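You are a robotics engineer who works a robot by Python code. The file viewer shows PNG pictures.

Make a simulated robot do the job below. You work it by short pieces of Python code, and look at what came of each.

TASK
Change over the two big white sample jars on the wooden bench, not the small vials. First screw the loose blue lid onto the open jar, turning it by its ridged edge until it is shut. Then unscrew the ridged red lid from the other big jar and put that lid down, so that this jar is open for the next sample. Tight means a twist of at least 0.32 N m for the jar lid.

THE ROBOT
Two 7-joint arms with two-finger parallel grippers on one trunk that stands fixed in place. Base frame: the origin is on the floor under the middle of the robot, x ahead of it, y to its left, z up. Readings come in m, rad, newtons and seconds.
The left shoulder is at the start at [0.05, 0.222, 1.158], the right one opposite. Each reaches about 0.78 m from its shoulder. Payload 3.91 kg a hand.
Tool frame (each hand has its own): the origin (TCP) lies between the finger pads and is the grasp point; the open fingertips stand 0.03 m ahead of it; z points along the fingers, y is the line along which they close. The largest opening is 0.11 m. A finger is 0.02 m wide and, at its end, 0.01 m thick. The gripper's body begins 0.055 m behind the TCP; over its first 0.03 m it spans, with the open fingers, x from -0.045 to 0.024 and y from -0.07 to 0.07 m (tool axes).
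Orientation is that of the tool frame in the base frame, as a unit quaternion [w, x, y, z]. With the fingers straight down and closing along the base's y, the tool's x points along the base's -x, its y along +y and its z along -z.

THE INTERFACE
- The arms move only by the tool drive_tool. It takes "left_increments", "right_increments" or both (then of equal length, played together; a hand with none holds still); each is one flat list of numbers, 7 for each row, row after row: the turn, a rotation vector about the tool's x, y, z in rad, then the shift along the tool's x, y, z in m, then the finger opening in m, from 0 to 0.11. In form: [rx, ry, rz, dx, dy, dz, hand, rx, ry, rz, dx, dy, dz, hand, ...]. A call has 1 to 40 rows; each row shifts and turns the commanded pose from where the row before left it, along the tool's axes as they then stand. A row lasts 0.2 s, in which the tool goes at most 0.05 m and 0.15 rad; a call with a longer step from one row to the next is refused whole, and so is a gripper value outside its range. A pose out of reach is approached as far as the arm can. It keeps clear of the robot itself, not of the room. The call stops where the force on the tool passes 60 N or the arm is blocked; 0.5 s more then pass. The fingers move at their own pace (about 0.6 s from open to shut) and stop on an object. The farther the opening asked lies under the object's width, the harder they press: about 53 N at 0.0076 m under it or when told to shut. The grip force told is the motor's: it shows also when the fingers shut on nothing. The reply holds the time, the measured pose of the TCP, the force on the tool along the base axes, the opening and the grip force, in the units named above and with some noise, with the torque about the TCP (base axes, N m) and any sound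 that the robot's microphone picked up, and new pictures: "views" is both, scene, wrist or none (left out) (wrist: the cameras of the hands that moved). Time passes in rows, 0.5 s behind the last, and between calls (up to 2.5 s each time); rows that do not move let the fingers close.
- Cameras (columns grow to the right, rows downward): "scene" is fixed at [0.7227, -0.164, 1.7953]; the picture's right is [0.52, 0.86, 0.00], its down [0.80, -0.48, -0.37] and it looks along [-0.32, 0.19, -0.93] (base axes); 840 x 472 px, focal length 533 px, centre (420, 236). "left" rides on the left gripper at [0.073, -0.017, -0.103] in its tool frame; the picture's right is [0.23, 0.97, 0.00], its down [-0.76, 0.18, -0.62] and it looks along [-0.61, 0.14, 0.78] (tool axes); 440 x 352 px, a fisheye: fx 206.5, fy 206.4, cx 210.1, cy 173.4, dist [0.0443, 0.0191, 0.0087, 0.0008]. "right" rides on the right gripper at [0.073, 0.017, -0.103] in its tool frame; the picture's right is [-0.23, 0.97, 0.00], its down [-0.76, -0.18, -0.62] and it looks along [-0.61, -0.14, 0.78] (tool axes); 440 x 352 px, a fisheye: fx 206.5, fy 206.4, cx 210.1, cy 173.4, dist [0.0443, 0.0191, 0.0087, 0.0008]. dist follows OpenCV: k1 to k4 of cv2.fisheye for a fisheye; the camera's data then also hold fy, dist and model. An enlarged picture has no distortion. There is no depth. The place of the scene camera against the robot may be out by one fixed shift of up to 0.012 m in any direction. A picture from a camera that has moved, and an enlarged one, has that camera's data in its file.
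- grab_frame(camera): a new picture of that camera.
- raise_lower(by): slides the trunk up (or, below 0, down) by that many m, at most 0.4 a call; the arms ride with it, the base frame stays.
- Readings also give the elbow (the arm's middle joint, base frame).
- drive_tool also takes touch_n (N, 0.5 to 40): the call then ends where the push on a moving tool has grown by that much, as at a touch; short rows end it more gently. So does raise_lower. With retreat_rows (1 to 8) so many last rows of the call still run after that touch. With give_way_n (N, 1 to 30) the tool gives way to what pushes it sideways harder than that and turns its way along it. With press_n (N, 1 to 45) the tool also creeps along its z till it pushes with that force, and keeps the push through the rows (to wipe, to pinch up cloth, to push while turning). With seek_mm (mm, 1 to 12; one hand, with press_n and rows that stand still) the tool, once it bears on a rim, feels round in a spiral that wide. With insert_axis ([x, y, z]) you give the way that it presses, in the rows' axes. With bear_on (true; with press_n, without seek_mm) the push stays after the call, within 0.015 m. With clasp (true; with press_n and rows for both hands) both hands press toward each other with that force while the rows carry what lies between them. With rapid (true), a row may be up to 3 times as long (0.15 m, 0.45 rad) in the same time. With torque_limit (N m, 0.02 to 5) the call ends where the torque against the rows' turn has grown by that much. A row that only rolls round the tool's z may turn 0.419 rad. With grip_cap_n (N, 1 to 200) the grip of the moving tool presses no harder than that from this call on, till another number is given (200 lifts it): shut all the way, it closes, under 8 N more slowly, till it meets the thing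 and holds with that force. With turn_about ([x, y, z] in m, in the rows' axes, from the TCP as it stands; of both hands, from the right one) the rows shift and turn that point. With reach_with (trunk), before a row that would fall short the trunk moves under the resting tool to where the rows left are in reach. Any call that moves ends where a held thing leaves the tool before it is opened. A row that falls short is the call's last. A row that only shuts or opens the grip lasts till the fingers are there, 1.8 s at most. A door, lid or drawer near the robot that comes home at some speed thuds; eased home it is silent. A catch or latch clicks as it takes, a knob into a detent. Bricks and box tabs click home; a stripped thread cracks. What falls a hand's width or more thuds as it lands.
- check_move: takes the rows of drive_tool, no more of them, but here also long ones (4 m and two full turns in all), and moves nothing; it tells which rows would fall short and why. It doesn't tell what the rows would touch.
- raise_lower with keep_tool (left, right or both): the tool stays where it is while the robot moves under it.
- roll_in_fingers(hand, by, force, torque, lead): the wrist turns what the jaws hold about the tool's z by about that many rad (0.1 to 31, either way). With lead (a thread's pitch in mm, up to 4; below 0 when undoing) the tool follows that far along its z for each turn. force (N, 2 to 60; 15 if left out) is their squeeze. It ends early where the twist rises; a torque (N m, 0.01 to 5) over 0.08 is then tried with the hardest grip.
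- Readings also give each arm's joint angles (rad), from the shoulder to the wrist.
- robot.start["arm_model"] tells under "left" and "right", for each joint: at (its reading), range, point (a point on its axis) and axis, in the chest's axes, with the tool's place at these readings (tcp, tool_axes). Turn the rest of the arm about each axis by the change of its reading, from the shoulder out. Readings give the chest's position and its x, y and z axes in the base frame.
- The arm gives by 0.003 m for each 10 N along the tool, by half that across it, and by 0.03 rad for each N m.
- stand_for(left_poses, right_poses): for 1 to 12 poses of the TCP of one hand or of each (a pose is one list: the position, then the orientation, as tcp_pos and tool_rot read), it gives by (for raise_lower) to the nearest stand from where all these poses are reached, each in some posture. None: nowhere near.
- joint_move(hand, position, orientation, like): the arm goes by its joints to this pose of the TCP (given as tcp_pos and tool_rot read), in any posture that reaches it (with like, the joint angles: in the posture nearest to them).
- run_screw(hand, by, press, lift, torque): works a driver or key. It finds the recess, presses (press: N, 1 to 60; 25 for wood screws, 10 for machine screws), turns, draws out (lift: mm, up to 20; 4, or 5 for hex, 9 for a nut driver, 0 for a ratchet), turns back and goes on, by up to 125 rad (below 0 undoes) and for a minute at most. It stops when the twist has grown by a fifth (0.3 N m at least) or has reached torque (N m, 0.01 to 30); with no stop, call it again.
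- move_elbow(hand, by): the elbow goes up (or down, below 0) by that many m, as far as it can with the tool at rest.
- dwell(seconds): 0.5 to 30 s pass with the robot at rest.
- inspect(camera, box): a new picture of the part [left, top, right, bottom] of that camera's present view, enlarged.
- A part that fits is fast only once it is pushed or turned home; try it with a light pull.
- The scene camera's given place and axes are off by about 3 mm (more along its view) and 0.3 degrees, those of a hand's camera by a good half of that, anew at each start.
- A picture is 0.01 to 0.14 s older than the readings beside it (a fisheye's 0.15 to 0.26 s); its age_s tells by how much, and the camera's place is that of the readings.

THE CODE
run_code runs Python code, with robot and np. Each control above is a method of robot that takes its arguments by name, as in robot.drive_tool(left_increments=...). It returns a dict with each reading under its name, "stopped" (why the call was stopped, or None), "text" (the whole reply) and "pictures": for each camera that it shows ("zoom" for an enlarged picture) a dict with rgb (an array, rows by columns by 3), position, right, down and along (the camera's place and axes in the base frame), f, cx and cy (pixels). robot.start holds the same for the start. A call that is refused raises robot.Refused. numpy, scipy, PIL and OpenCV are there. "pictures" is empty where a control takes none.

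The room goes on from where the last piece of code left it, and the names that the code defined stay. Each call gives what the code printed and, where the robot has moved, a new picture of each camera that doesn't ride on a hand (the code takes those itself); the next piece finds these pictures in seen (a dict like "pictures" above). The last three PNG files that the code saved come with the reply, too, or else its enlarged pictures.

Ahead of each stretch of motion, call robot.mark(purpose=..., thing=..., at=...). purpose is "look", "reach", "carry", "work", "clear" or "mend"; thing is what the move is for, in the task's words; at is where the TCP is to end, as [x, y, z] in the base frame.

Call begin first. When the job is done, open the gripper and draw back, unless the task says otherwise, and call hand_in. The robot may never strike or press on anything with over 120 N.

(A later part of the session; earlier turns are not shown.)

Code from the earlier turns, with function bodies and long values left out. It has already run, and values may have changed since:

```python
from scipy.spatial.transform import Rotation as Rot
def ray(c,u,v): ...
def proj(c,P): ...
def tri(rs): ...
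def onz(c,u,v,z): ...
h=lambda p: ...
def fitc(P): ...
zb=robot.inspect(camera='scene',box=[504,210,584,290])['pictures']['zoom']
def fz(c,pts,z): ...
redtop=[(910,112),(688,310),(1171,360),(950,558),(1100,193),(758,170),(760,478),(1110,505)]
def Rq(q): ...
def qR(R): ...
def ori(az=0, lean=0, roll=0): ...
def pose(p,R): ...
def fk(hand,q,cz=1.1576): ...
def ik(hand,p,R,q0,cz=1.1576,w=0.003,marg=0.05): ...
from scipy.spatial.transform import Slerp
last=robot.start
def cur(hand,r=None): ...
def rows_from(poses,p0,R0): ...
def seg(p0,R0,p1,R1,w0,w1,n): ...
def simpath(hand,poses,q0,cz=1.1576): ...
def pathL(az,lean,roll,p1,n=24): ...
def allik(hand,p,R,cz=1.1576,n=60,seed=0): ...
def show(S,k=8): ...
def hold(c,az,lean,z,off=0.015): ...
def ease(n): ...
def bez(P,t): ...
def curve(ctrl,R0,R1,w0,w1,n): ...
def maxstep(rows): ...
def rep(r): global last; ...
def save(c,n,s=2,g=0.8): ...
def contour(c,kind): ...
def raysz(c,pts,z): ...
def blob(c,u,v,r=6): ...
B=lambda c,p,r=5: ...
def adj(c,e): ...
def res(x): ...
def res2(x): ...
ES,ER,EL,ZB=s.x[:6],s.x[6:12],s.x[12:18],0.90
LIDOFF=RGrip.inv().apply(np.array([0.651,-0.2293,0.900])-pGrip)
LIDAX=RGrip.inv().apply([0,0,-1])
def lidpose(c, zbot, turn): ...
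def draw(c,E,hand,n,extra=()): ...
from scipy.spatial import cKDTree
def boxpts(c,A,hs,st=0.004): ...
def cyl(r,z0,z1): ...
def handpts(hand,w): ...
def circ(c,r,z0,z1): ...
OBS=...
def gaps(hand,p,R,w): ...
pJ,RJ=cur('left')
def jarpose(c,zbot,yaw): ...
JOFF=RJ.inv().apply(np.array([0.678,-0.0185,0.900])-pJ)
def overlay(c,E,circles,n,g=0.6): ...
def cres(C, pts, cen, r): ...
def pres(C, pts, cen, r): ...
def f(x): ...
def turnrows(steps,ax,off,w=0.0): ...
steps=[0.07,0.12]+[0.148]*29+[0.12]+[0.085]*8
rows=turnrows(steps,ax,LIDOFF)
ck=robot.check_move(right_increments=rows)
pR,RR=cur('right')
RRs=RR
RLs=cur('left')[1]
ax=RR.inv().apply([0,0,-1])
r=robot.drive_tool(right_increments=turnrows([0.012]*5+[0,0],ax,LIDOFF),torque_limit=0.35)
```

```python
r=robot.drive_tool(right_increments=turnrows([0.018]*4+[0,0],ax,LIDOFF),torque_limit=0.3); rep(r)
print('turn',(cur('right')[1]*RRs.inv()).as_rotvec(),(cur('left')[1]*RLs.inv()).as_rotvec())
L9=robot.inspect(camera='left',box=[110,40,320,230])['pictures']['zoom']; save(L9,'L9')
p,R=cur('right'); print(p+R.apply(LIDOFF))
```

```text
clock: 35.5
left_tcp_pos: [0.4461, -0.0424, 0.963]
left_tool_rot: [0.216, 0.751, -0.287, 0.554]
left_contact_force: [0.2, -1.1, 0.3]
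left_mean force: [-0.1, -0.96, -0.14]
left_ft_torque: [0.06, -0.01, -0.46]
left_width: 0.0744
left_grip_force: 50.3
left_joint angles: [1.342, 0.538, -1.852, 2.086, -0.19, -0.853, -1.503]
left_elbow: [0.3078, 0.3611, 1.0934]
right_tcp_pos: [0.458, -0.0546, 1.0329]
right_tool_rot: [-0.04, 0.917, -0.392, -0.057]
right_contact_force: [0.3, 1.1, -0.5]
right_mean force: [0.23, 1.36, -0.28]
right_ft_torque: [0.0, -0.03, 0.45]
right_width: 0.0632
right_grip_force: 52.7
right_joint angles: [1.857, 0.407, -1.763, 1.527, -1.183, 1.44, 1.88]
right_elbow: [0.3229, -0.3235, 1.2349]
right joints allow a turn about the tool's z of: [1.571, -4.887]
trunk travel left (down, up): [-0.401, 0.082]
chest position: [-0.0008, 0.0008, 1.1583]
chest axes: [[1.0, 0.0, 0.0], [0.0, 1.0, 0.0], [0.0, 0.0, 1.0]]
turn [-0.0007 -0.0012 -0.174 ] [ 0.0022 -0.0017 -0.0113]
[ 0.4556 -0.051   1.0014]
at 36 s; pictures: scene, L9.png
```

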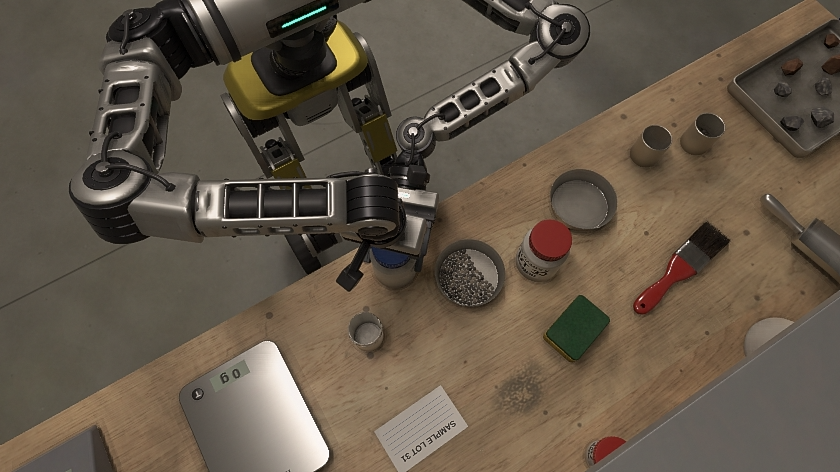

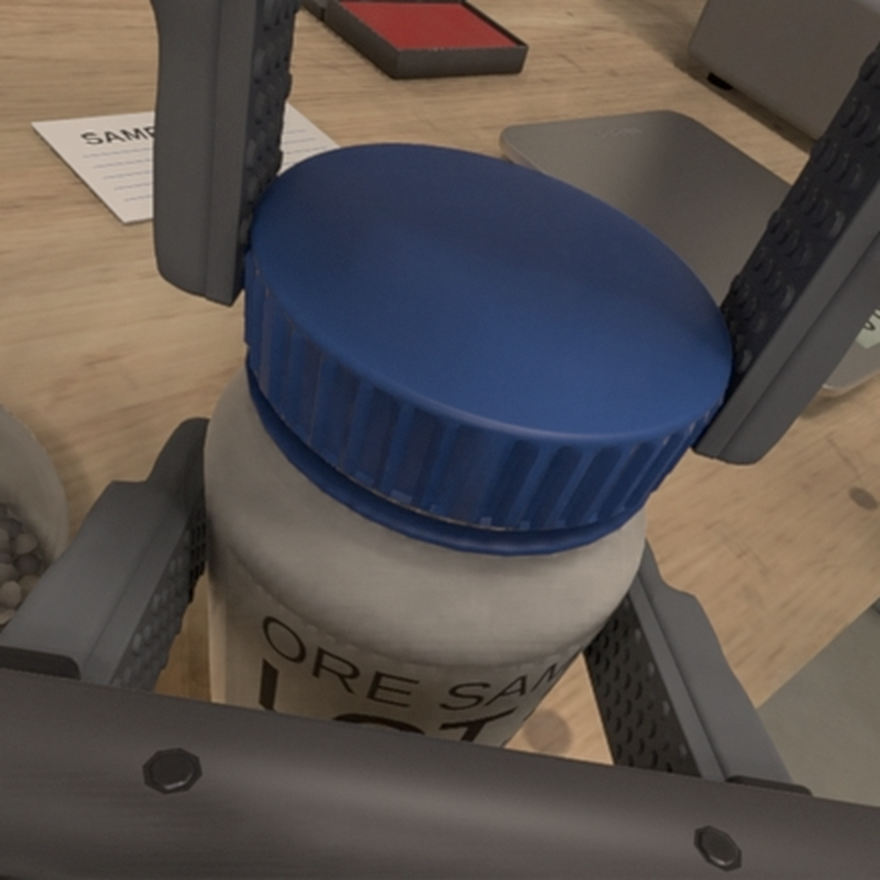

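```python
pL,RL=cur('left'); pR,RR=cur('right')
def armpts(hand,q):
    P,M,pts=fk(hand,q); out=[]
    for a,b,r in ((pts[1],pts[3],.055),(pts[3],pts[5],.045)):
        d=(b-a)/np.linalg.norm(b-a); u=np.cross(d,[0,0,1]); u/=np.linalg.norm(u); v=np.cross(d,u)
        out+=[a+(b-a)*t+r*(np.cos(w)*u+np.sin(w)*v) for t in np.linspace(-.1,1.1,25) for w in np.linspace(0,6.28,20)]
    return np.array(out)
jar=circ((0,0),.038,0,.116)
n=21; tt=np.arange(1,n+1)/n; ss=0.25*tt+0.75*(3*tt**2-2*tt**3)
Ja=pL+RL.apply(JOFF); Jb=np.array([0.678,-0.0185,0.9025])
PL=[(pL,RL,0.0)]*5
for t in ss:
    c=bez([Ja,Ja+[0,0,.07],(0.48,-0.05,0.94),(0.6,-0.04,0.945),Jb+[0,0,.07],Jb],t)
    PL.append((*jarpose(c,c[2],-30*(1-(3*t*t-2*t**3))),0.0))
PR=[(pR,RR,0.075),(pR+[0,0,.003],RR,0.085)]
m=len(PL)-2; pWait=np.array([0.37,-0.13,1.13])
Rup=Rot.from_rotvec(np.cross(RR.apply([0,0,1]),[0,0,-1]))
for t in ease(m):
    u=np.clip((t-0.08)/0.92,0,1)
    P=bez([pR+[0,0,.003],pR+[0,0,.2],(0.42,-0.12,1.13),pWait],t)
    PR.append((P,Rot.from_euler('z',2.3*u)*Rot.from_rotvec(Rup.as_rotvec()*u)*RR,0.085+0.025*u))
qs=simpath('right',PR,last['right_joint angles']); ql=simpath('left',PL,last['left_joint angles'])
for a,b,qr in zip(PL,PR,qs):
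    A=np.vstack([a[1].apply(handpts('left',.075))+a[0],jar+a[0]+a[1].apply(JOFF)]); Bp=b[1].apply(handpts('right',b[2]))+b[0]
    T=cKDTree(A)
    print(a[0]+a[1].apply(JOFF),b[0],'hands',round(T.query(Bp)[0].min(),3),{k:round(float(T.query(v)[0].min()),3) for k,v in OBS.items()})
print(qs[-1])
rl,rr=rows_from(PL,pL,RL),rows_from(PR,pR,RR); print(maxstep(rl),maxstep(rr))
print(robot.check_move(left_increments=rl,right_increments=rr)['text'])
# later moves
RED=np.array([0.5745,0.170])
pHr,RHr=hold(RED,24,73,0.958); print(gaps('right',pHr,RHr,.097))
pPr=pHr-RHr.apply([0,0,0.095])+[0,0,0.035]
q1r,e=ik('right',pPr,RHr,np.array([1.4,0.15,-1.7,1.75,0,-1.1,-1.5])); print(pPr,q1r,e)
qLh,e=ik('left',np.array([*RED,1.10]),ori(0,0,180),np.array([1.8,0.5,-1.6,1.0,1.5,-1.6,-2.4])); print(qLh,e)
P,M,_=fk('left',qLh); T=cKDTree(np.vstack([handpts('left',.085)@M.T+P,armpts('left',qLh)]))
for t in np.linspace(0,1,11):
    q=qs[-1][0]+(q1r-qs[-1][0])*t; P,M,pts=fk('right',q); H=handpts('right',.11)@M.T+P; U=cKDTree(H)
    print(round(t,1),P,M[:,2],round(T.query(np.vstack([H,armpts('right',q)]))[0].min(),3),{k:round(float(U.query(v)[0].min()),3) for k,v in OBS.items()})
```

```text
[ 0.456  -0.0515  0.8991] [ 0.458  -0.0546  1.0329] hands 0.001 {'dish': 0.026, 'vial': 0.06, 'red': 0.15, 'pan': 0.203}
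[ 0.456  -0.0515  0.8991] [ 0.458  -0.0546  1.0359] hands 0.005 {'dish': 0.026, 'vial': 0.06, 'red': 0.15, 'pan': 0.203}
[ 0.456  -0.0515  0.8991] [ 0.4579 -0.0547  1.0492] hands 0.005 {'dish': 0.026, 'vial': 0.06, 'red': 0.15, 'pan': 0.203}
[ 0.456  -0.0515  0.8991] [ 0.4577 -0.0551  1.064 ] hands 0.018 {'dish': 0.026, 'vial': 0.06, 'red': 0.15, 'pan': 0.203}
[ 0.456  -0.0515  0.8991] [ 0.4572 -0.0559  1.0794] hands 0.033 {'dish': 0.026, 'vial': 0.06, 'red': 0.15, 'pan': 0.203}
[ 0.456  -0.0515  0.9047] [ 0.4564 -0.0572  1.0947] hands 0.043 {'dish': 0.03, 'vial': 0.06, 'red': 0.151, 'pan': 0.205}
[ 0.4564 -0.0515  0.9124] [ 0.4552 -0.0591  1.1092] hands 0.05 {'dish': 0.032, 'vial': 0.06, 'red': 0.151, 'pan': 0.207}
[ 0.4577 -0.0514  0.9208] [ 0.4535 -0.0617  1.1222] hands 0.056 {'dish': 0.032, 'vial': 0.059, 'red': 0.15, 'pan': 0.209}
[ 0.4604 -0.0512  0.9288] [ 0.4514 -0.0649  1.1334] hands 0.053 {'dish': 0.03, 'vial': 0.057, 'red': 0.149, 'pan': 0.211}
[ 0.4652 -0.0508  0.9355] [ 0.4487 -0.0687  1.1425] hands 0.044 {'dish': 0.027, 'vial': 0.055, 'red': 0.147, 'pan': 0.213}
[ 0.473  -0.0501  0.9407] [ 0.4454 -0.0731  1.1493] hands 0.033 {'dish': 0.024, 'vial': 0.051, 'red': 0.143, 'pan': 0.213}
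[ 0.4842 -0.049   0.9442] [ 0.4417 -0.0779  1.1539] hands 0.025 {'dish': 0.02, 'vial': 0.046, 'red': 0.137, 'pan': 0.213}
[ 0.4991 -0.0475  0.9464] [ 0.4375 -0.0831  1.1563] hands 0.027 {'dish': 0.017, 'vial': 0.042, 'red': 0.13, 'pan': 0.211}
[ 0.5175 -0.0454  0.9477] [ 0.4328 -0.0885  1.1568] hands 0.04 {'dish': 0.017, 'vial': 0.039, 'red': 0.121, 'pan': 0.208}
[ 0.5387 -0.0428  0.9485] [ 0.4276 -0.0941  1.1557] hands 0.054 {'dish': 0.018, 'vial': 0.04, 'red': 0.111, 'pan': 0.205}
[ 0.5618 -0.0396  0.9489] [ 0.4222 -0.0995  1.1534] hands 0.054 {'dish': 0.018, 'vial': 0.047, 'red': 0.102, 'pan': 0.203}
[ 0.5853 -0.0362  0.9491] [ 0.4165 -0.1048  1.1503] hands 0.06 {'dish': 0.018, 'vial': 0.058, 'red': 0.093, 'pan': 0.201}
[ 0.6078 -0.0326  0.9485] [ 0.4106 -0.1097  1.1466] hands 0.067 {'dish': 0.021, 'vial': 0.071, 'red': 0.086, 'pan': 0.2}
[ 0.6281 -0.029   0.9469] [ 0.4047 -0.1141  1.1429] hands 0.078 {'dish': 0.028, 'vial': 0.078, 'red': 0.081, 'pan': 0.199}
[ 0.6451 -0.0258  0.9438] [ 0.3988 -0.1181  1.1394] hands 0.095 {'dish': 0.037, 'vial': 0.079, 'red': 0.077, 'pan': 0.199}
[ 0.6583 -0.0231  0.9389] [ 0.393  -0.1214  1.1363] hands 0.112 {'dish': 0.045, 'vial': 0.081, 'red': 0.075, 'pan': 0.198}
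[ 0.6677 -0.021   0.9322] [ 0.3875 -0.1242  1.1338] hands 0.125 {'dish': 0.04, 'vial': 0.081, 'red': 0.074, 'pan': 0.196}
[ 0.6735 -0.0196  0.9243] [ 0.3823 -0.1264  1.1319] hands 0.125 {'dish': 0.033, 'vial': 0.08, 'red': 0.073, 'pan': 0.194}
[ 0.6766 -0.0189  0.9158] [ 0.3776 -0.128   1.1308] hands 0.124 {'dish': 0.025, 'vial': 0.078, 'red': 0.073, 'pan': 0.192}
[ 0.6778 -0.0186  0.9081] [ 0.3735 -0.1292  1.1302] hands 0.124 {'dish': 0.018, 'vial': 0.077, 'red': 0.073, 'pan': 0.19}
[ 0.678  -0.0185  0.9025] [ 0.37 -0.13  1.13] hands 0.124 {'dish': 0.013, 'vial': 0.076, 'red': 0.073, 'pan': 0.189}
(array([ 1.885 ,  0.6717, -1.3835,  1.9119, -1.1989,  1.8384, -0.1778]), np.float64(2.800768166960478e-08), array([ 0.282 , -0.3921,  1.237 ]))
(np.float64(0.051), np.float64(0.023)) (np.float64(0.13), np.float64(0.015))
every row is in reach
({'dish': 0.017, 'vial': 0.198, 'red': 0.011, 'pan': 0.022}, 0.036)
[0.4784 0.1272 1.0252] [ 1.423   0.0994 -1.6944  1.8333  0.1041 -1.316  -1.5492] 1.805766507020397e-07
[ 1.8014  0.3517 -1.5326  0.9117  1.6722 -1.7955 -2.5659] 3.4715360300442186e-07
0.0 [ 0.37 -0.13  1.13] [-0.0001 -0.0004 -1.    ] 0.211 {'dish': 0.221, 'vial': 0.161, 'red': 0.3, 'pan': 0.409}
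0.1 [ 0.3536 -0.0538  1.1153] [-0.1225  0.2917 -0.9486] 0.186 {'dish': 0.175, 'vial': 0.177, 'red': 0.228, 'pan': 0.323}
0.2 [0.3358 0.0159 1.1186] [-0.2369  0.5515 -0.7998] 0.164 {'dish': 0.172, 'vial': 0.24, 'red': 0.195, 'pan': 0.27}
0.3 [0.3261 0.0754 1.1348] [-0.2937  0.7596 -0.5803] 0.144 {'dish': 0.203, 'vial': 0.265, 'red': 0.187, 'pan': 0.246}
0.4 [0.3306 0.1227 1.1559] [-0.26    0.9055 -0.3355] 0.09 {'dish': 0.231, 'vial': 0.26, 'red': 0.188, 'pan': 0.241}
0.5 [0.351  0.1567 1.1719] [-0.1282  0.9847 -0.1181] 0.051 {'dish': 0.229, 'vial': 0.239, 'red': 0.184, 'pan': 0.242}
0.6 [0.3836 0.1772 1.1745] [0.0829 0.9962 0.0258] 0.037 {'dish': 0.215, 'vial': 0.228, 'red': 0.165, 'pan': 0.235}
0.7 [0.4211 0.1842 1.1587] [0.3338 0.9401 0.069 ] 0.028 {'dish': 0.193, 'vial': 0.226, 'red': 0.132, 'pan': 0.215}
0.8 [0.4544 0.1776 1.1246] [0.5763 0.8172 0.0104] 0.036 {'dish': 0.162, 'vial': 0.235, 'red': 0.089, 'pan': 0.186}
0.9 [0.4753 0.1581 1.0772] [ 0.7658  0.6308 -0.1251] 0.024 {'dish': 0.122, 'vial': 0.221, 'red': 0.045, 'pan': 0.146}
1.0 [0.4784 0.1272 1.0252] [ 0.8736  0.389  -0.2924] 0.062 {'dish': 0.079, 'vial': 0.191, 'red': 0.055, 'pan': 0.092}
at 36 s; pictures: scene
```

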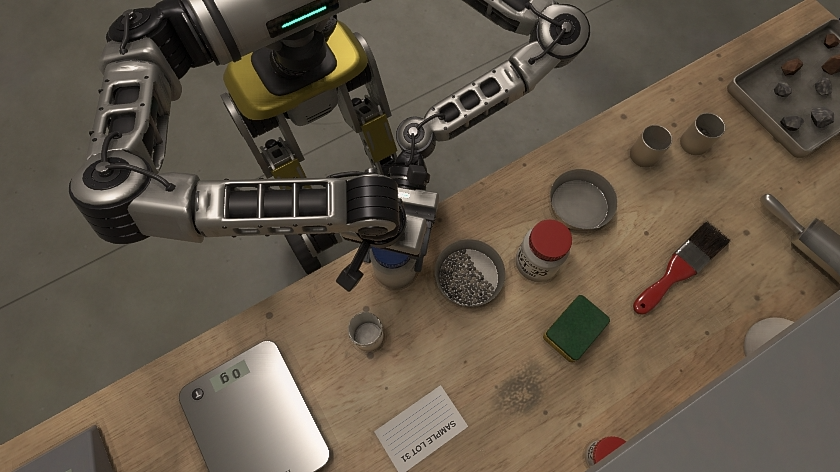

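```python
PR=[(pR,RR,0.075),(pR+[0,0,.003],RR,0.085)]
pWait=np.array([0.38,-0.15,1.12])
for t in ease(m):
    u=np.clip((t-0.08)/0.92,0,1)
    P=bez([pR+[0,0,.003],pR+[0,-.005,.19],(0.44,-0.18,1.13),pWait],t)
    PR.append((P,Rot.from_euler('z',2.3*u)*Rot.from_rotvec(Rup.as_rotvec()*u)*RR,0.085+0.025*u))
g=[]
for a,b in zip(PL,PR):
    A=np.vstack([a[1].apply(handpts('left',.075))+a[0],jar+a[0]+a[1].apply(JOFF)]); Bp=b[1].apply(handpts('right',b[2]))+b[0]
    g.append(cKDTree(A).query(Bp)[0].min())
print(np.round(g,3))
rl,rr=rows_from(PL,pL,RL),rows_from(PR,pR,RR); print(maxstep(rl),maxstep(rr))
ck=robot.check_move(left_increments=rl,right_increments=rr); print(ck['text'])
if 'every row' in ck['text'] and min(g[4:])>0.025:
    robot.mark(purpose='clear',thing='blue lid',at=[float(x) for x in PR[4][0]])
    r=robot.drive_tool(left_increments=rl[:35],right_increments=rr[:35]); print(r['stopped'],r['right_width'],r['left_ft_torque'])
    if not r['stopped']:
        robot.mark(purpose='carry',thing='jar with the blue lid',at=[float(x) for x in PL[-1][0]])
        r=robot.drive_tool(left_increments=rl[35:],right_increments=rr[35:])
    rep(r); p,R=cur('left'); print(p+R.apply(JOFF),R.apply(RJ.inv().apply([0,0,1])))
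```

```text
[0.001 0.005 0.005 0.017 0.031 0.041 0.048 0.052 0.055 0.055 0.048 0.045 0.051 0.06  0.06  0.07  0.084 0.094 0.104 0.115 0.129 0.141 0.148 0.145 0.142 0.138]
(np.float64(0.051), np.float64(0.023)) (np.float64(0.13), np.float64(0.015))
every row is in reach
None 0.0854 [0.03, -0.04, 0.01]
clock: 42.1
left_tcp_pos: [0.6658, -0.0131, 0.9651]
left_tool_rot: [0.063, 0.8, -0.083, 0.59]
left_contact_force: [0.4, 0.5, 0.2]
left_ft_torque: [-0.02, -0.01, 0.03]
left_width: 0.0744
left_grip_force: 50.9
left_joint angles: [1.374, 0.188, -1.754, 1.234, 0.047, -0.834, -1.47]
left_elbow: [0.3406, 0.2594, 1.1011]
right_tcp_pos: [0.3793, -0.1499, 1.1214]
right_tool_rot: [-0.001, 0.735, 0.678, -0.001]
right_contact_force: [-0.6, -0.2, 0.3]
right_ft_torque: [-0.03, 0.02, 0.01]
right_width: 0.109
right_grip_force: 0.1
right_joint angles: [1.929, 0.737, -1.487, 1.915, -1.204, 1.782, -0.262]
right_elbow: [0.2693, -0.4076, 1.2454]
left joints allow a turn about the tool's z of: [2.269, -4.014]
right joints allow a turn about the tool's z of: [3.665, -2.793]
trunk travel left (down, up): [-0.401, 0.082]
chest position: [0.0008, 0.0008, 1.1606]
chest axes: [[1.0, 0.0, -0.0001], [0.0, 1.0, 0.0], [0.0001, 0.0, 1.0]]
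[ 0.6788 -0.0158  0.9012] [ 0.0016 -0.0002  1.    ]
at 42 s; pictures: scene
```

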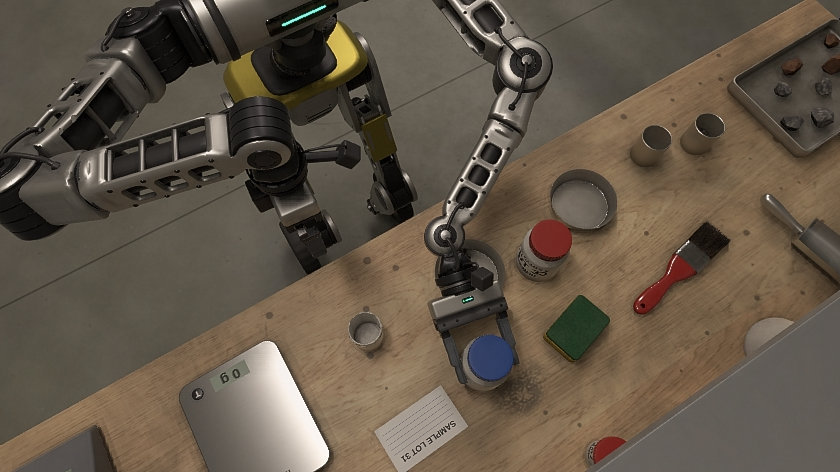

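```python
p,R=cur('left'); d=R.inv().apply([0,0,-0.0011])
r=robot.drive_tool(left_increments=[0,0,0,*map(float,d),0.0]*3,touch_n=3); last=r; print(r['stopped'],r['left_tcp_pos'],r['left_contact_force'])
pL,RL=cur('left'); pR,RR=cur('right')
OBS['blue']=circ((pL+RL.apply(JOFF))[:2],.038,.9,1.017)
RT=ori(0,0,180); pT=np.array([RED[0],RED[1],1.105])
PL=[(pL,RL,0.088),(pL,RL,0.098)]
sl=Slerp([0,1],Rot.concatenate([RL,RT])); zt=RL.apply([0,0,1])
for t in ease(18):
    u=np.clip((t-0.15)/0.85,0,1); u=0.5*u+0.5*(3*u*u-2*u**3)
    PL.append((bez([pL,pL-zt*0.09+[0,0,.04],(0.56,0.01,1.10),(0.56,0.13,1.12),pT],t),sl(u),0.098-0.012*u))
ql=simpath('left',PL,last['left_joint angles'])
HR=cKDTree(np.vstack([RR.apply(handpts('right',.11))+pR,armpts('right',last['right_joint angles'])]))
for a,q in zip(PL,ql): print(a[0],gaps('left',*a)[0],round(HR.query(a[1].apply(handpts('left',.1))+a[0])[0].min(),3),q[0].round(2))
rl=rows_from(PL,pL,RL); print(maxstep(rl)); print(robot.check_move(left_increments=rl)['text'])
```

```text
None [0.6649, -0.0152, 0.9624] [-0.4, 0.4, -0.3]
[ 0.6649 -0.0152  0.9624] {'dish': 0.009, 'vial': 0.076, 'red': 0.072, 'pan': 0.187, 'blue': 0.006} 0.141 [ 1.38  0.19 -1.75  1.24  0.05 -0.84 -1.47]
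[ 0.6649 -0.0152  0.9624] {'dish': 0.009, 'vial': 0.072, 'red': 0.072, 'pan': 0.187, 'blue': 0.011} 0.141 [ 1.38  0.19 -1.75  1.24  0.05 -0.84 -1.47]
[ 0.6544 -0.0129  0.971 ] {'dish': 0.014, 'vial': 0.072, 'red': 0.07, 'pan': 0.185, 'blue': 0.011} 0.139 [ 1.39  0.22 -1.75  1.31  0.06 -0.88 -1.48]
[ 0.6424 -0.0102  0.9818] {'dish': 0.025, 'vial': 0.075, 'red': 0.066, 'pan': 0.184, 'blue': 0.011} 0.137 [ 1.41  0.25 -1.75  1.4   0.08 -0.93 -1.49]
[ 0.6296 -0.0067  0.9944] {'dish': 0.037, 'vial': 0.079, 'red': 0.062, 'pan': 0.184, 'blue': 0.014} 0.135 [ 1.44  0.29 -1.74  1.49  0.1  -0.98 -1.5 ]
[ 0.6169 -0.0023  1.0084] {'dish': 0.053, 'vial': 0.087, 'red': 0.059, 'pan': 0.186, 'blue': 0.019} 0.13 [ 1.47  0.32 -1.73  1.57  0.16 -1.03 -1.53]
[0.605  0.0034 1.0233] {'dish': 0.073, 'vial': 0.096, 'red': 0.059, 'pan': 0.192, 'blue': 0.024} 0.111 [ 1.52  0.35 -1.72  1.64  0.28 -1.07 -1.58]
[0.5944 0.0108 1.0384] {'dish': 0.089, 'vial': 0.106, 'red': 0.059, 'pan': 0.196, 'blue': 0.033} 0.094 [ 1.57  0.38 -1.69  1.69  0.44 -1.11 -1.65]
[0.5854 0.0204 1.053 ] {'dish': 0.098, 'vial': 0.12, 'red': 0.058, 'pan': 0.198, 'blue': 0.044} 0.079 [ 1.63  0.41 -1.65  1.71  0.62 -1.15 -1.73]
[0.5781 0.0324 1.0667] {'dish': 0.108, 'vial': 0.134, 'red': 0.054, 'pan': 0.195, 'blue': 0.056} 0.072 [ 1.68  0.43 -1.61  1.7   0.82 -1.2  -1.83]
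[0.5726 0.0466 1.0789] {'dish': 0.118, 'vial': 0.149, 'red': 0.048, 'pan': 0.189, 'blue': 0.068} 0.079 [ 1.71  0.44 -1.57  1.66  1.01 -1.26 -1.94]
[0.5689 0.0627 1.0892] {'dish': 0.127, 'vial': 0.166, 'red': 0.046, 'pan': 0.181, 'blue': 0.078} 0.096 [ 1.74  0.45 -1.53  1.6   1.18 -1.34 -2.04]
[0.5667 0.0802 1.0973] {'dish': 0.136, 'vial': 0.184, 'red': 0.05, 'pan': 0.174, 'blue': 0.088} 0.117 [ 1.76  0.45 -1.49  1.51  1.32 -1.42 -2.14]
[0.5659 0.0981 1.1032] {'dish': 0.144, 'vial': 0.202, 'red': 0.057, 'pan': 0.167, 'blue': 0.097} 0.139 [ 1.77  0.44 -1.47  1.41  1.42 -1.51 -2.23]
[0.5661 0.1154 1.107 ] {'dish': 0.148, 'vial': 0.218, 'red': 0.065, 'pan': 0.161, 'blue': 0.107} 0.157 [ 1.78  0.43 -1.46  1.3   1.5  -1.6  -2.31]
[0.5672 0.1313 1.1088] {'dish': 0.148, 'vial': 0.233, 'red': 0.065, 'pan': 0.157, 'blue': 0.117} 0.173 [ 1.79  0.41 -1.46  1.2   1.56 -1.67 -2.38]
[0.5688 0.1451 1.1091] {'dish': 0.148, 'vial': 0.245, 'red': 0.064, 'pan': 0.153, 'blue': 0.125} 0.188 [ 1.79  0.39 -1.46  1.1   1.59 -1.73 -2.44]
[0.5708 0.1561 1.1082] {'dish': 0.147, 'vial': 0.255, 'red': 0.063, 'pan': 0.15, 'blue': 0.131} 0.201 [ 1.79  0.38 -1.46  1.02  1.61 -1.78 -2.5 ]
[0.5727 0.1644 1.1067] {'dish': 0.146, 'vial': 0.262, 'red': 0.062, 'pan': 0.148, 'blue': 0.135} 0.211 [ 1.79  0.36 -1.47  0.95  1.62 -1.81 -2.54]
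[0.5745 0.17   1.105 ] {'dish': 0.144, 'vial': 0.266, 'red': 0.061, 'pan': 0.146, 'blue': 0.138} 0.218 [ 1.79  0.34 -1.47  0.9   1.63 -1.83 -2.57]
(np.float64(0.13), np.float64(0.02))
every row is in reach
at 43 s; pictures: scene
```

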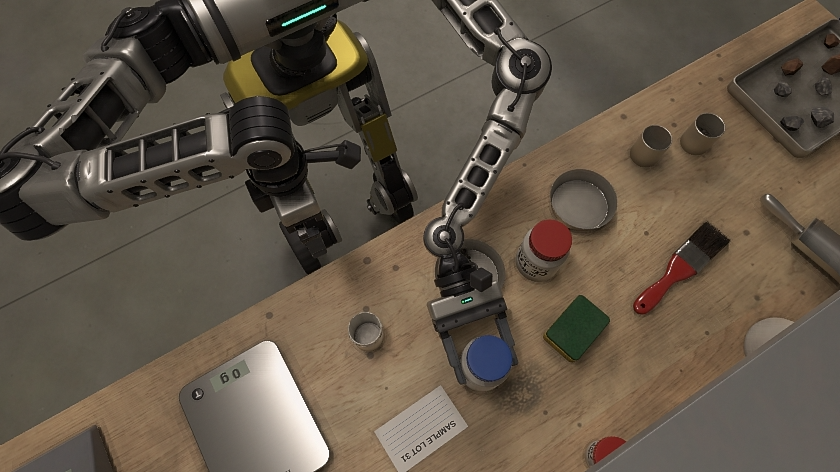

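```python
robot.mark(purpose='clear',thing='jar with the blue lid',at=[float(x) for x in PL[6][0]])
r=robot.drive_tool(left_increments=rl[:49]); print(r['stopped'],r['left_width'])
if not r['stopped']:
    robot.mark(purpose='reach',thing='red lid',at=[0.5745,0.170,1.033])
    r=robot.drive_tool(left_increments=rl[49:])
rep(r)
L10=robot.grab_frame(camera='left')['pictures']['left']; save(L10,'L10')
L10z=robot.inspect(camera='left',box=[140,60,290,210])['pictures']['zoom']; save(L10z,'L10z',2,0.7)
```

```text
None 0.098
clock: 48.7
left_tcp_pos: [0.5734, 0.1708, 1.1052]
left_tool_rot: [0.001, 1.0, 0.002, 0.002]
left_contact_force: [-1.4, -0.2, -0.3]
left_ft_torque: [-0.02, 0.04, -0.03]
left_width: 0.086
left_grip_force: 0.1
left_joint angles: [1.803, 0.351, -1.513, 0.909, 1.66, -1.81, -2.562]
left_elbow: [0.3277, 0.3064, 1.2215]
right_tcp_pos: [0.3793, -0.1499, 1.1214]
right_tool_rot: [-0.001, 0.735, 0.678, -0.001]
right_contact_force: [-0.5, -0.5, -0.2]
right_ft_torque: [-0.01, 0.04, 0.02]
right_width: 0.109
right_grip_force: 0.0
right_joint angles: [1.934, 0.733, -1.482, 1.908, -1.199, 1.789, -0.262]
right_elbow: [0.2672, -0.409, 1.2411]
left joints allow a turn about the tool's z of: [0.349, -5.585]
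trunk travel left (down, up): [-0.401, 0.082]
chest position: [-0.0007, -0.0002, 1.1577]
chest axes: [[1.0, 0.0, 0.0], [0.0, 1.0, 0.0], [0.0, 0.0, 1.0]]
at 49 s; pictures: scene, L10.png, L10z.png
```

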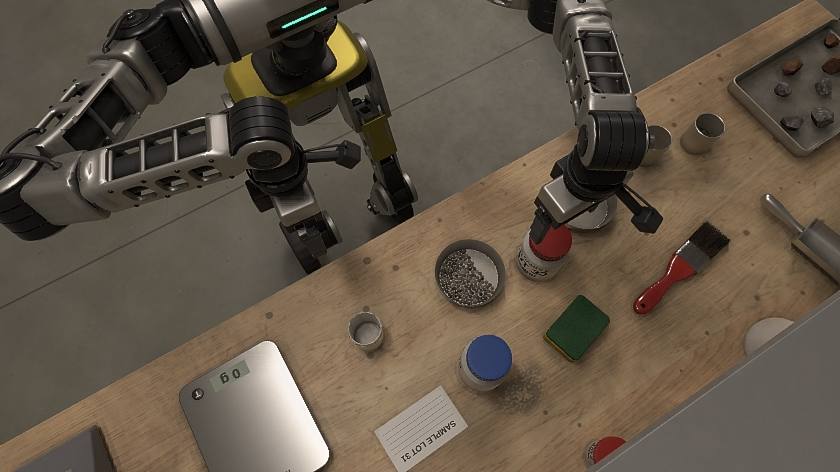

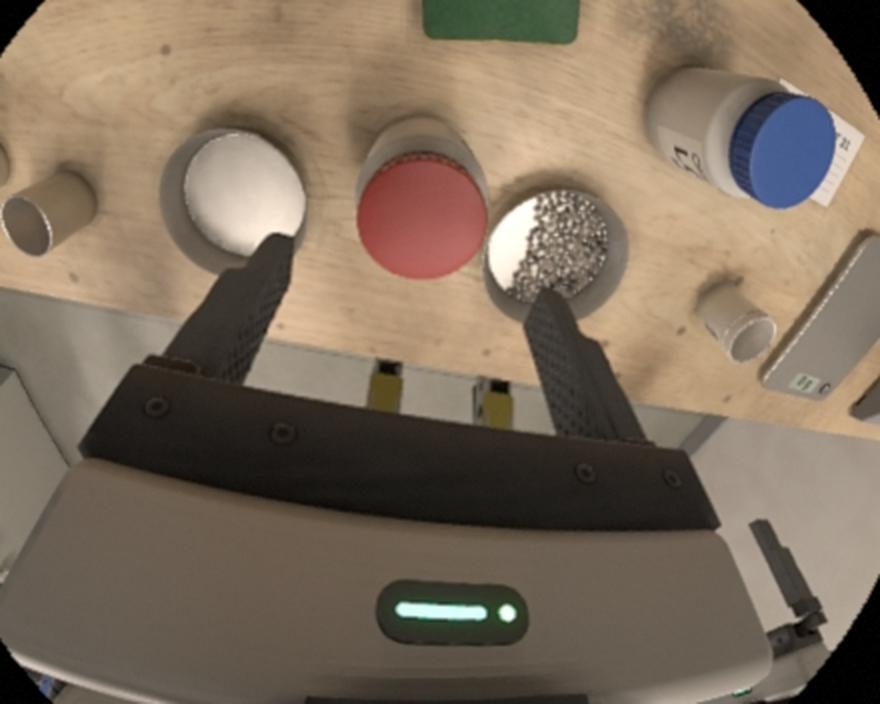

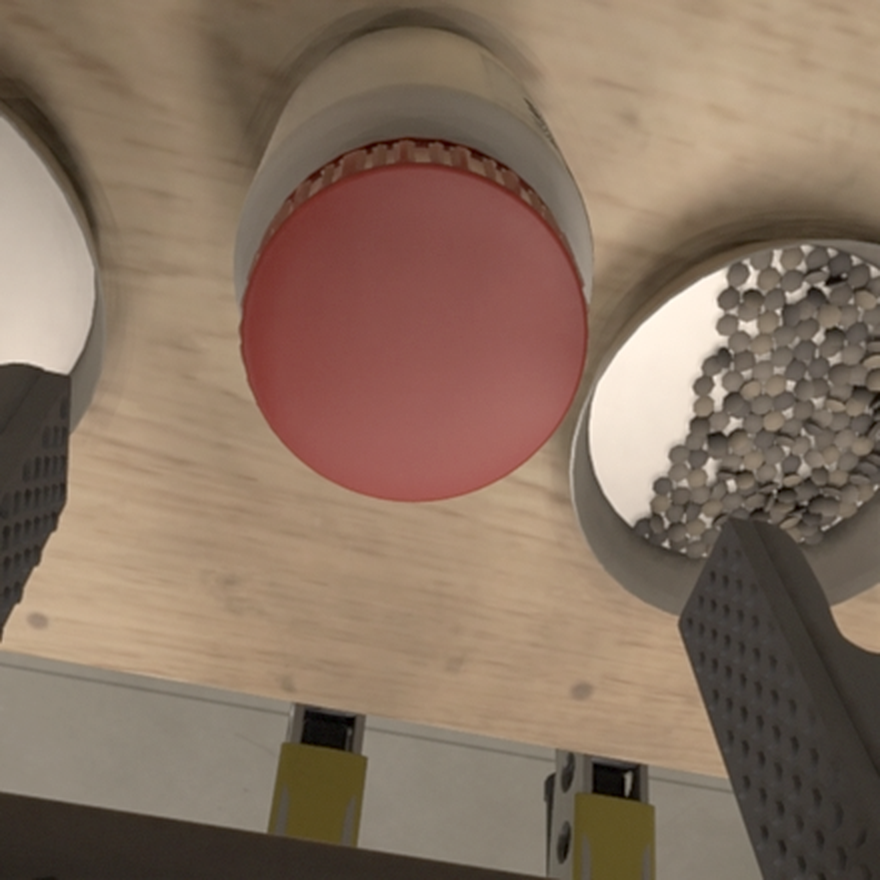

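```python
rt=[(415,160),(243,325),(587,340),(415,501),(292,205),(540,210),(295,452),(535,455)]
for z in (1.012,1.015,1.018): print(z,fz(adj(L10z,EL),rt,z),fz(adj(zb,ES),redtop,z))
Sb=robot.inspect(camera='scene',box=[446,326,526,406])['pictures']['zoom']; save(Sb,'Sb')
pL,RL=cur('left'); pR,RR=cur('right')
T=cKDTree(np.vstack([RL.apply(handpts('left',.086))+pL,armpts('left',last['left_joint angles'])]))
q0=np.array(last['right_joint angles'])
for pPr,az in (((0.45,0.07,1.03),28),((0.44,0.09,1.02),26),((0.43,0.05,1.03),30)):
    Rp=ori(az,73,180); q1r,e=ik('right',np.array(pPr),Rp,np.array([1.4,0.15,-1.7,1.9,0,-1.2,-1.5])); print(pPr,q1r,e)
    for t in np.linspace(0.4,1,7):
        q=q0+(q1r-q0)*t; P,M,pts=fk('right',q); H=handpts('right',.11)@M.T+P; U=cKDTree(H)
        print(round(t,1),P,round(T.query(np.vstack([H,armpts('right',q)]))[0].min(),3),{k:round(float(U.query(v)[0].min()),3) for k,v in OBS.items()})
```

```text
1.012 (array([0.5735, 0.1671]), np.float64(0.0327), 0.00031) (array([0.5743, 0.1705]), np.float64(0.032), 0.00024)
1.015 (array([0.5746, 0.1674]), np.float64(0.0322), 0.0003) (array([0.5749, 0.1692]), np.float64(0.0318), 0.00024)
1.018 (array([0.5757, 0.1677]), np.float64(0.0317), 0.0003) (array([0.5755, 0.1679]), np.float64(0.0317), 0.00024)
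(0.45, 0.07, 1.03) [ 1.4445  0.3247 -1.7199  2.1063  0.0801 -1.2945 -1.5489] 1.4563451219191548e-07
0.4 [0.3302 0.0867 1.1378] 0.128 {'dish': 0.212, 'vial': 0.248, 'red': 0.184, 'pan': 0.245, 'blue': 0.268}
0.5 [0.3433 0.1161 1.1543] 0.094 {'dish': 0.219, 'vial': 0.232, 'red': 0.181, 'pan': 0.245, 'blue': 0.267}
0.6 [0.3684 0.132  1.1596] 0.076 {'dish': 0.21, 'vial': 0.221, 'red': 0.166, 'pan': 0.24, 'blue': 0.255}
0.7 [0.3994 0.1347 1.1485] 0.058 {'dish': 0.19, 'vial': 0.22, 'red': 0.137, 'pan': 0.227, 'blue': 0.234}
0.8 [0.428  0.1248 1.12  ] 0.062 {'dish': 0.16, 'vial': 0.218, 'red': 0.103, 'pan': 0.209, 'blue': 0.199}
0.9 [0.4467 0.1028 1.078 ] 0.065 {'dish': 0.128, 'vial': 0.189, 'red': 0.087, 'pan': 0.174, 'blue': 0.158}
1.0 [0.45 0.07 1.03] 0.11 {'dish': 0.082, 'vial': 0.151, 'red': 0.091, 'pan': 0.144, 'blue': 0.138}
(0.44, 0.09, 1.02) [ 1.4079  0.2258 -1.7275  2.0638  0.0532 -1.388  -1.5291] 1.433131514251101e-07
0.4 [0.3305 0.1    1.1356] 0.117 {'dish': 0.212, 'vial': 0.246, 'red': 0.18, 'pan': 0.237, 'blue': 0.269}
0.5 [0.3436 0.1314 1.1512] 0.08 {'dish': 0.216, 'vial': 0.229, 'red': 0.176, 'pan': 0.236, 'blue': 0.268}
0.6 [0.3684 0.1488 1.1549] 0.062 {'dish': 0.206, 'vial': 0.22, 'red': 0.16, 'pan': 0.229, 'blue': 0.257}
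0.7 [0.3984 0.1528 1.1416] 0.06 {'dish': 0.185, 'vial': 0.223, 'red': 0.13, 'pan': 0.213, 'blue': 0.238}
0.8 [0.4249 0.1437 1.111 ] 0.066 {'dish': 0.154, 'vial': 0.228, 'red': 0.091, 'pan': 0.192, 'blue': 0.208}
0.9 [0.4405 0.1223 1.0677] 0.063 {'dish': 0.115, 'vial': 0.201, 'red': 0.075, 'pan': 0.159, 'blue': 0.171}
1.0 [0.44 0.09 1.02] 0.109 {'dish': 0.071, 'vial': 0.168, 'red': 0.094, 'pan': 0.127, 'blue': 0.153}
(0.43, 0.05, 1.03) [ 1.4468  0.4075 -1.7397  2.2211  0.0562 -1.2931 -1.5466] 1.92382739271446e-07
0.4 [0.3205 0.0777 1.1325] 0.136 {'dish': 0.21, 'vial': 0.247, 'red': 0.191, 'pan': 0.25, 'blue': 0.273}
0.5 [0.3306 0.1051 1.1487] 0.102 {'dish': 0.22, 'vial': 0.234, 'red': 0.188, 'pan': 0.249, 'blue': 0.273}
0.6 [0.3529 0.1192 1.1544] 0.085 {'dish': 0.212, 'vial': 0.223, 'red': 0.173, 'pan': 0.245, 'blue': 0.262}
0.7 [0.3815 0.1203 1.1443] 0.08 {'dish': 0.192, 'vial': 0.224, 'red': 0.146, 'pan': 0.233, 'blue': 0.243}
0.8 [0.4087 0.1087 1.1172] 0.082 {'dish': 0.165, 'vial': 0.215, 'red': 0.116, 'pan': 0.219, 'blue': 0.207}
0.9 [0.4266 0.0849 1.0766] 0.09 {'dish': 0.125, 'vial': 0.184, 'red': 0.109, 'pan': 0.191, 'blue': 0.168}
1.0 [0.43 0.05 1.03] 0.134 {'dish': 0.081, 'vial': 0.141, 'red': 0.119, 'pan': 0.168, 'blue': 0.152}
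at 49 s; pictures: Sb.png
```

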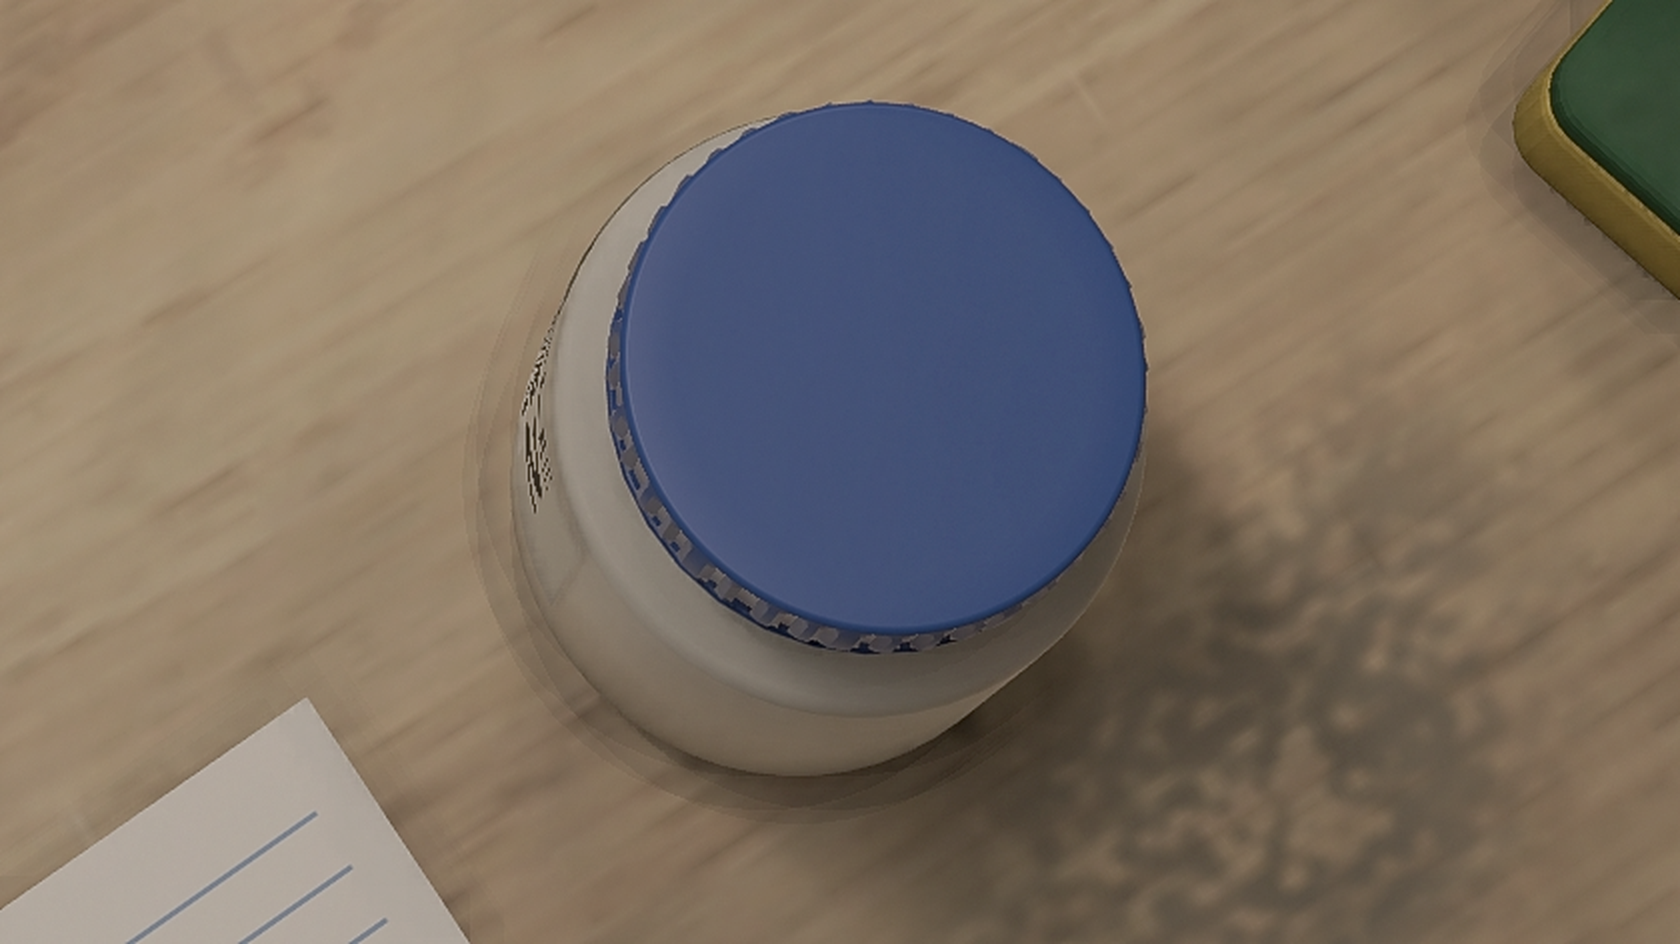

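```python
RED=np.array([0.575,0.1685]); pHr,RHr=hold(RED,25,73,0.957)
pPr=np.array([0.44,0.09,1.02]); q1r,e=ik('right',pPr,RHr,np.array([1.4,0.2,-1.7,2.05,0,-1.35,-1.5]))
robot.mark(purpose='reach',thing='jar with the red lid',at=[float(x) for x in pHr])
try:
    r=robot.joint_move(hand='right',position=[float(x) for x in pPr],orientation=qR(RHr),like=[float(x) for x in q1r]); rep(r)
    R11=robot.grab_frame(camera='right')['pictures']['right']; save(R11,'R11')
    R11z=robot.inspect(camera='right',box=[130,40,290,200])['pictures']['zoom']; save(R11z,'R11z',2,0.7)
except robot.Refused as e: print('refused',e)
```

```text
clock: 53.2
left_tcp_pos: [0.5734, 0.1707, 1.1056]
left_tool_rot: [0.0, 1.0, 0.002, 0.002]
left_contact_force: [-0.4, 0.4, 0.5]
left_ft_torque: [-0.03, -0.01, -0.03]
left_width: 0.086
left_grip_force: 0.0
left_joint angles: [1.806, 0.354, -1.532, 0.915, 1.674, -1.798, -2.56]
left_elbow: [0.327, 0.3074, 1.2268]
right_tcp_pos: [0.4398, 0.0908, 1.0193]
right_tool_rot: [-0.127, 0.784, 0.174, 0.582]
right_contact_force: [0.4, -0.7, 0.5]
right_ft_torque: [0.01, 0.0, 0.01]
right_width: 0.109
right_grip_force: 0.0
right_joint angles: [1.384, 0.215, -1.719, 2.056, 0.037, -1.414, -1.539]
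right_elbow: [0.3405, -0.2669, 1.0992]
trunk travel left (down, up): [-0.401, 0.082]
chest position: [0.0006, 0.001, 1.1593]
chest axes: [[1.0, 0.0, 0.0], [0.0, 1.0, 0.0], [0.0, 0.0, 1.0]]
at 53 s; pictures: scene, R11.png, R11z.png
```

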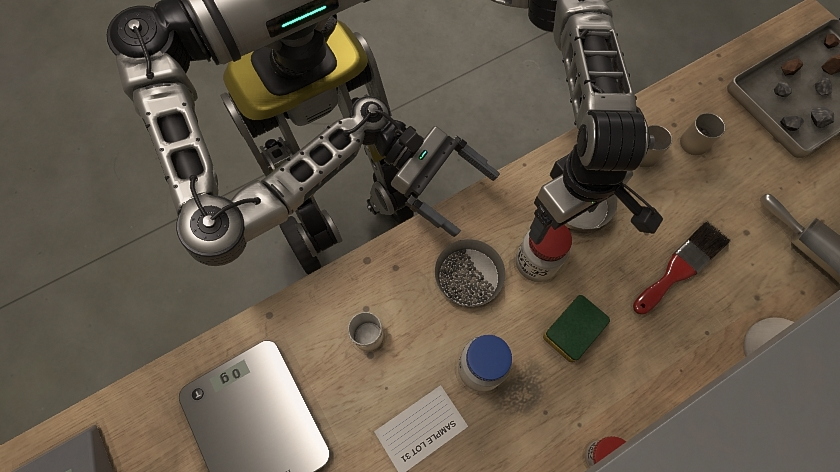

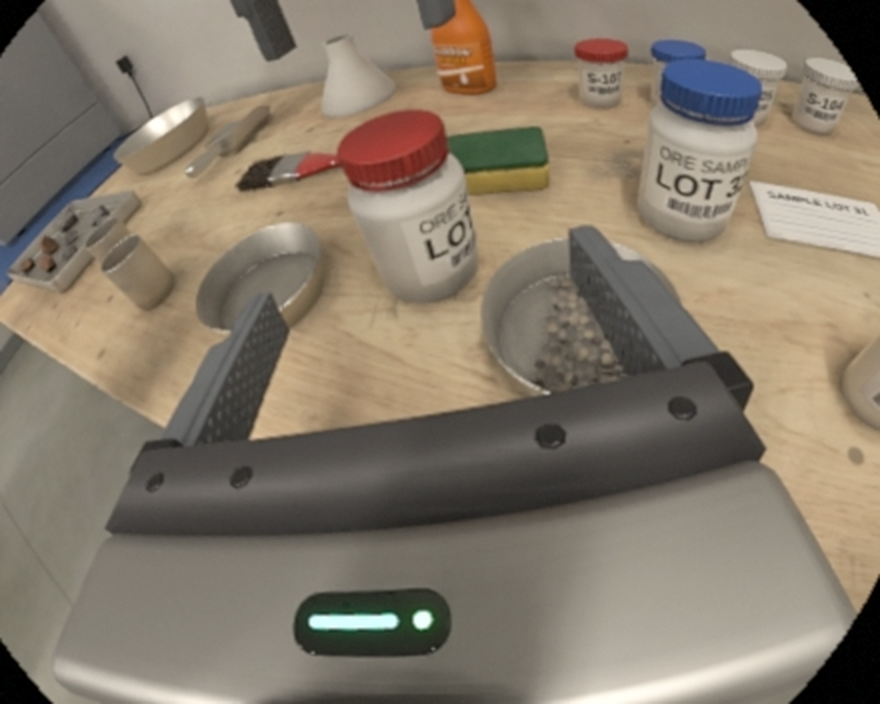

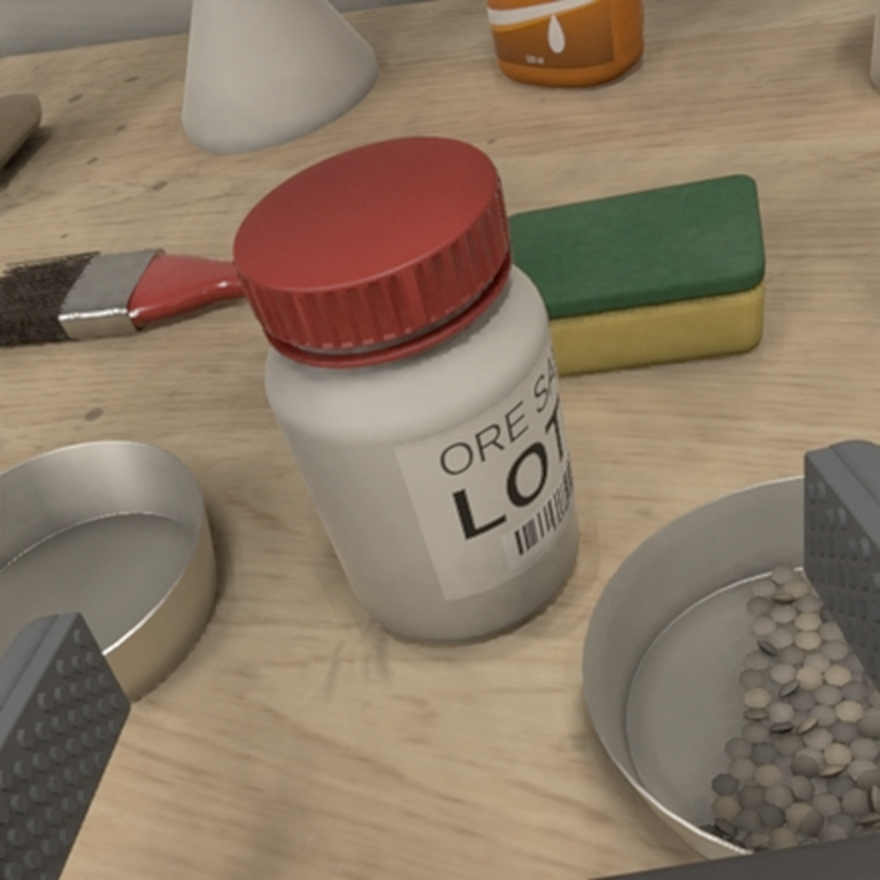

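```python
Rb=robot.inspect(camera='right',box=[310,20,400,110])['pictures']['zoom']; save(Rb,'Rb',2,0.6)
Rr=robot.inspect(camera='right',box=[155,40,245,130])['pictures']['zoom']; save(Rr,'Rr',2,0.6)
rt2=[(234,248),(265,200),(340,155),(420,137),(480,150),(497,178),(460,235),(380,276),(300,291),(250,280)]
for z in (1.014,1.016,1.018): print(z,fz(adj(R11z,ER),rt2,z))
print(fz(adj(R11z,ER),[(385,630),(430,643),(490,637),(545,608),(578,560)],.902))
pL,RL=cur('left'); pR,RR=cur('right')
RED=np.array([0.575,0.169]); pHr,RHr=hold(RED,25,73,0.957); zt=RHr.apply([0,0,1])
RT=ori(0,0,180); pT=np.array([*RED,1.0335])
n=12
PR=curve([pR,pHr-zt*0.085+[0,0,.012],pHr-zt*0.04+[0,0,.002],pHr],RR,RHr,0.109,0.095,n)
PL=[(bez([pL,pT+[0,0,.04],pT],t*t),RT,0.086-0.006*t) for t in ease(n)]
for a,b in zip(PL,PR):
    print(b[0],a[0],gaps('right',*b)[0],gaps('left',*a)[0]['red'],round(cKDTree(a[1].apply(handpts('left',a[2]))+a[0]).query(b[1].apply(handpts('right',b[2]))+b[0])[0].min(),3))
T=cKDTree(RHr.apply(handpts('right',.075))+pHr)
print(np.round([T.query((Rot.from_euler('z',t)*RT).apply(handpts('left',.064))+pT)[0].min() for t in np.arange(0,5.6,.3)],3))
rl,rr=rows_from(PL,pL,RL),rows_from(PR,pR,RR); print(maxstep(rl),maxstep(rr))
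ex=[(pT,Rot.from_euler('z',t)*RT,.064) for t in np.arange(0.4,5.5,.4)]
print(robot.check_move(left_increments=rows_from(PL+ex,pL,RL),right_increments=rows_from(PR+[PR[-1]]*len(ex),pR,RR))['text'])
```

```text
1.014 (array([0.5741, 0.1604]), np.float64(0.031), 0.00068)
1.016 (array([0.5704, 0.1582]), np.float64(0.0304), 0.00066)
1.018 (array([0.5667, 0.1559]), np.float64(0.0298), 0.00065)
(array([0.5754, 0.1599]), np.float64(0.0378), 0.0001)
[0.4472 0.0965 1.016 ] [0.5734 0.1707 1.1054] {'dish': 0.069, 'vial': 0.171, 'red': 0.084, 'pan': 0.116, 'blue': 0.15} 0.062 0.104
[0.4569 0.1036 1.0116] [0.5734 0.1707 1.1047] {'dish': 0.067, 'vial': 0.173, 'red': 0.074, 'pan': 0.105, 'blue': 0.144} 0.061 0.096
[0.4682 0.1115 1.0063] [0.5735 0.1706 1.1029] {'dish': 0.063, 'vial': 0.176, 'red': 0.062, 'pan': 0.092, 'blue': 0.138} 0.059 0.089
[0.4806 0.1197 1.0003] [0.5737 0.1704 1.0999] {'dish': 0.058, 'vial': 0.178, 'red': 0.05, 'pan': 0.079, 'blue': 0.132} 0.056 0.082
[0.4933 0.1276 0.994 ] [0.5739 0.1702 1.0953] {'dish': 0.049, 'vial': 0.18, 'red': 0.039, 'pan': 0.066, 'blue': 0.127} 0.051 0.077
[0.5061 0.135  0.9876] [0.5741 0.17   1.0891] {'dish': 0.04, 'vial': 0.182, 'red': 0.029, 'pan': 0.055, 'blue': 0.123} 0.045 0.072
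[0.5184 0.1417 0.9814] [0.5744 0.1697 1.0812] {'dish': 0.032, 'vial': 0.184, 'red': 0.02, 'pan': 0.044, 'blue': 0.12} 0.037 0.065
[0.5299 0.1476 0.9758] [0.5746 0.1694 1.0719] {'dish': 0.028, 'vial': 0.187, 'red': 0.014, 'pan': 0.036, 'blue': 0.118} 0.028 0.058
[0.5403 0.1527 0.9708] [0.5748 0.1692 1.0616] {'dish': 0.022, 'vial': 0.19, 'red': 0.011, 'pan': 0.03, 'blue': 0.116} 0.018 0.05
[0.5493 0.157  0.9667] [0.5749 0.1691 1.0512] {'dish': 0.018, 'vial': 0.193, 'red': 0.009, 'pan': 0.026, 'blue': 0.115} 0.007 0.041
[0.5566 0.1604 0.9636] [0.575  0.169  1.0414] {'dish': 0.016, 'vial': 0.194, 'red': 0.009, 'pan': 0.024, 'blue': 0.114} 0.002 0.032
[0.562  0.1629 0.9614] [0.575  0.169  1.0335] {'dish': 0.015, 'vial': 0.195, 'red': 0.009, 'pan': 0.023, 'blue': 0.113} 0.002 0.025
[0.026 0.029 0.029 0.025 0.023 0.018 0.016 0.016 0.017 0.021 0.025 0.027 0.03  0.027 0.025 0.02  0.016 0.017 0.016]
(np.float64(0.006), np.float64(0.01)) (np.float64(0.0), np.float64(0.016))
every row is in reach
at 53 s; pictures: scene, Rb.png, Rr.png
```

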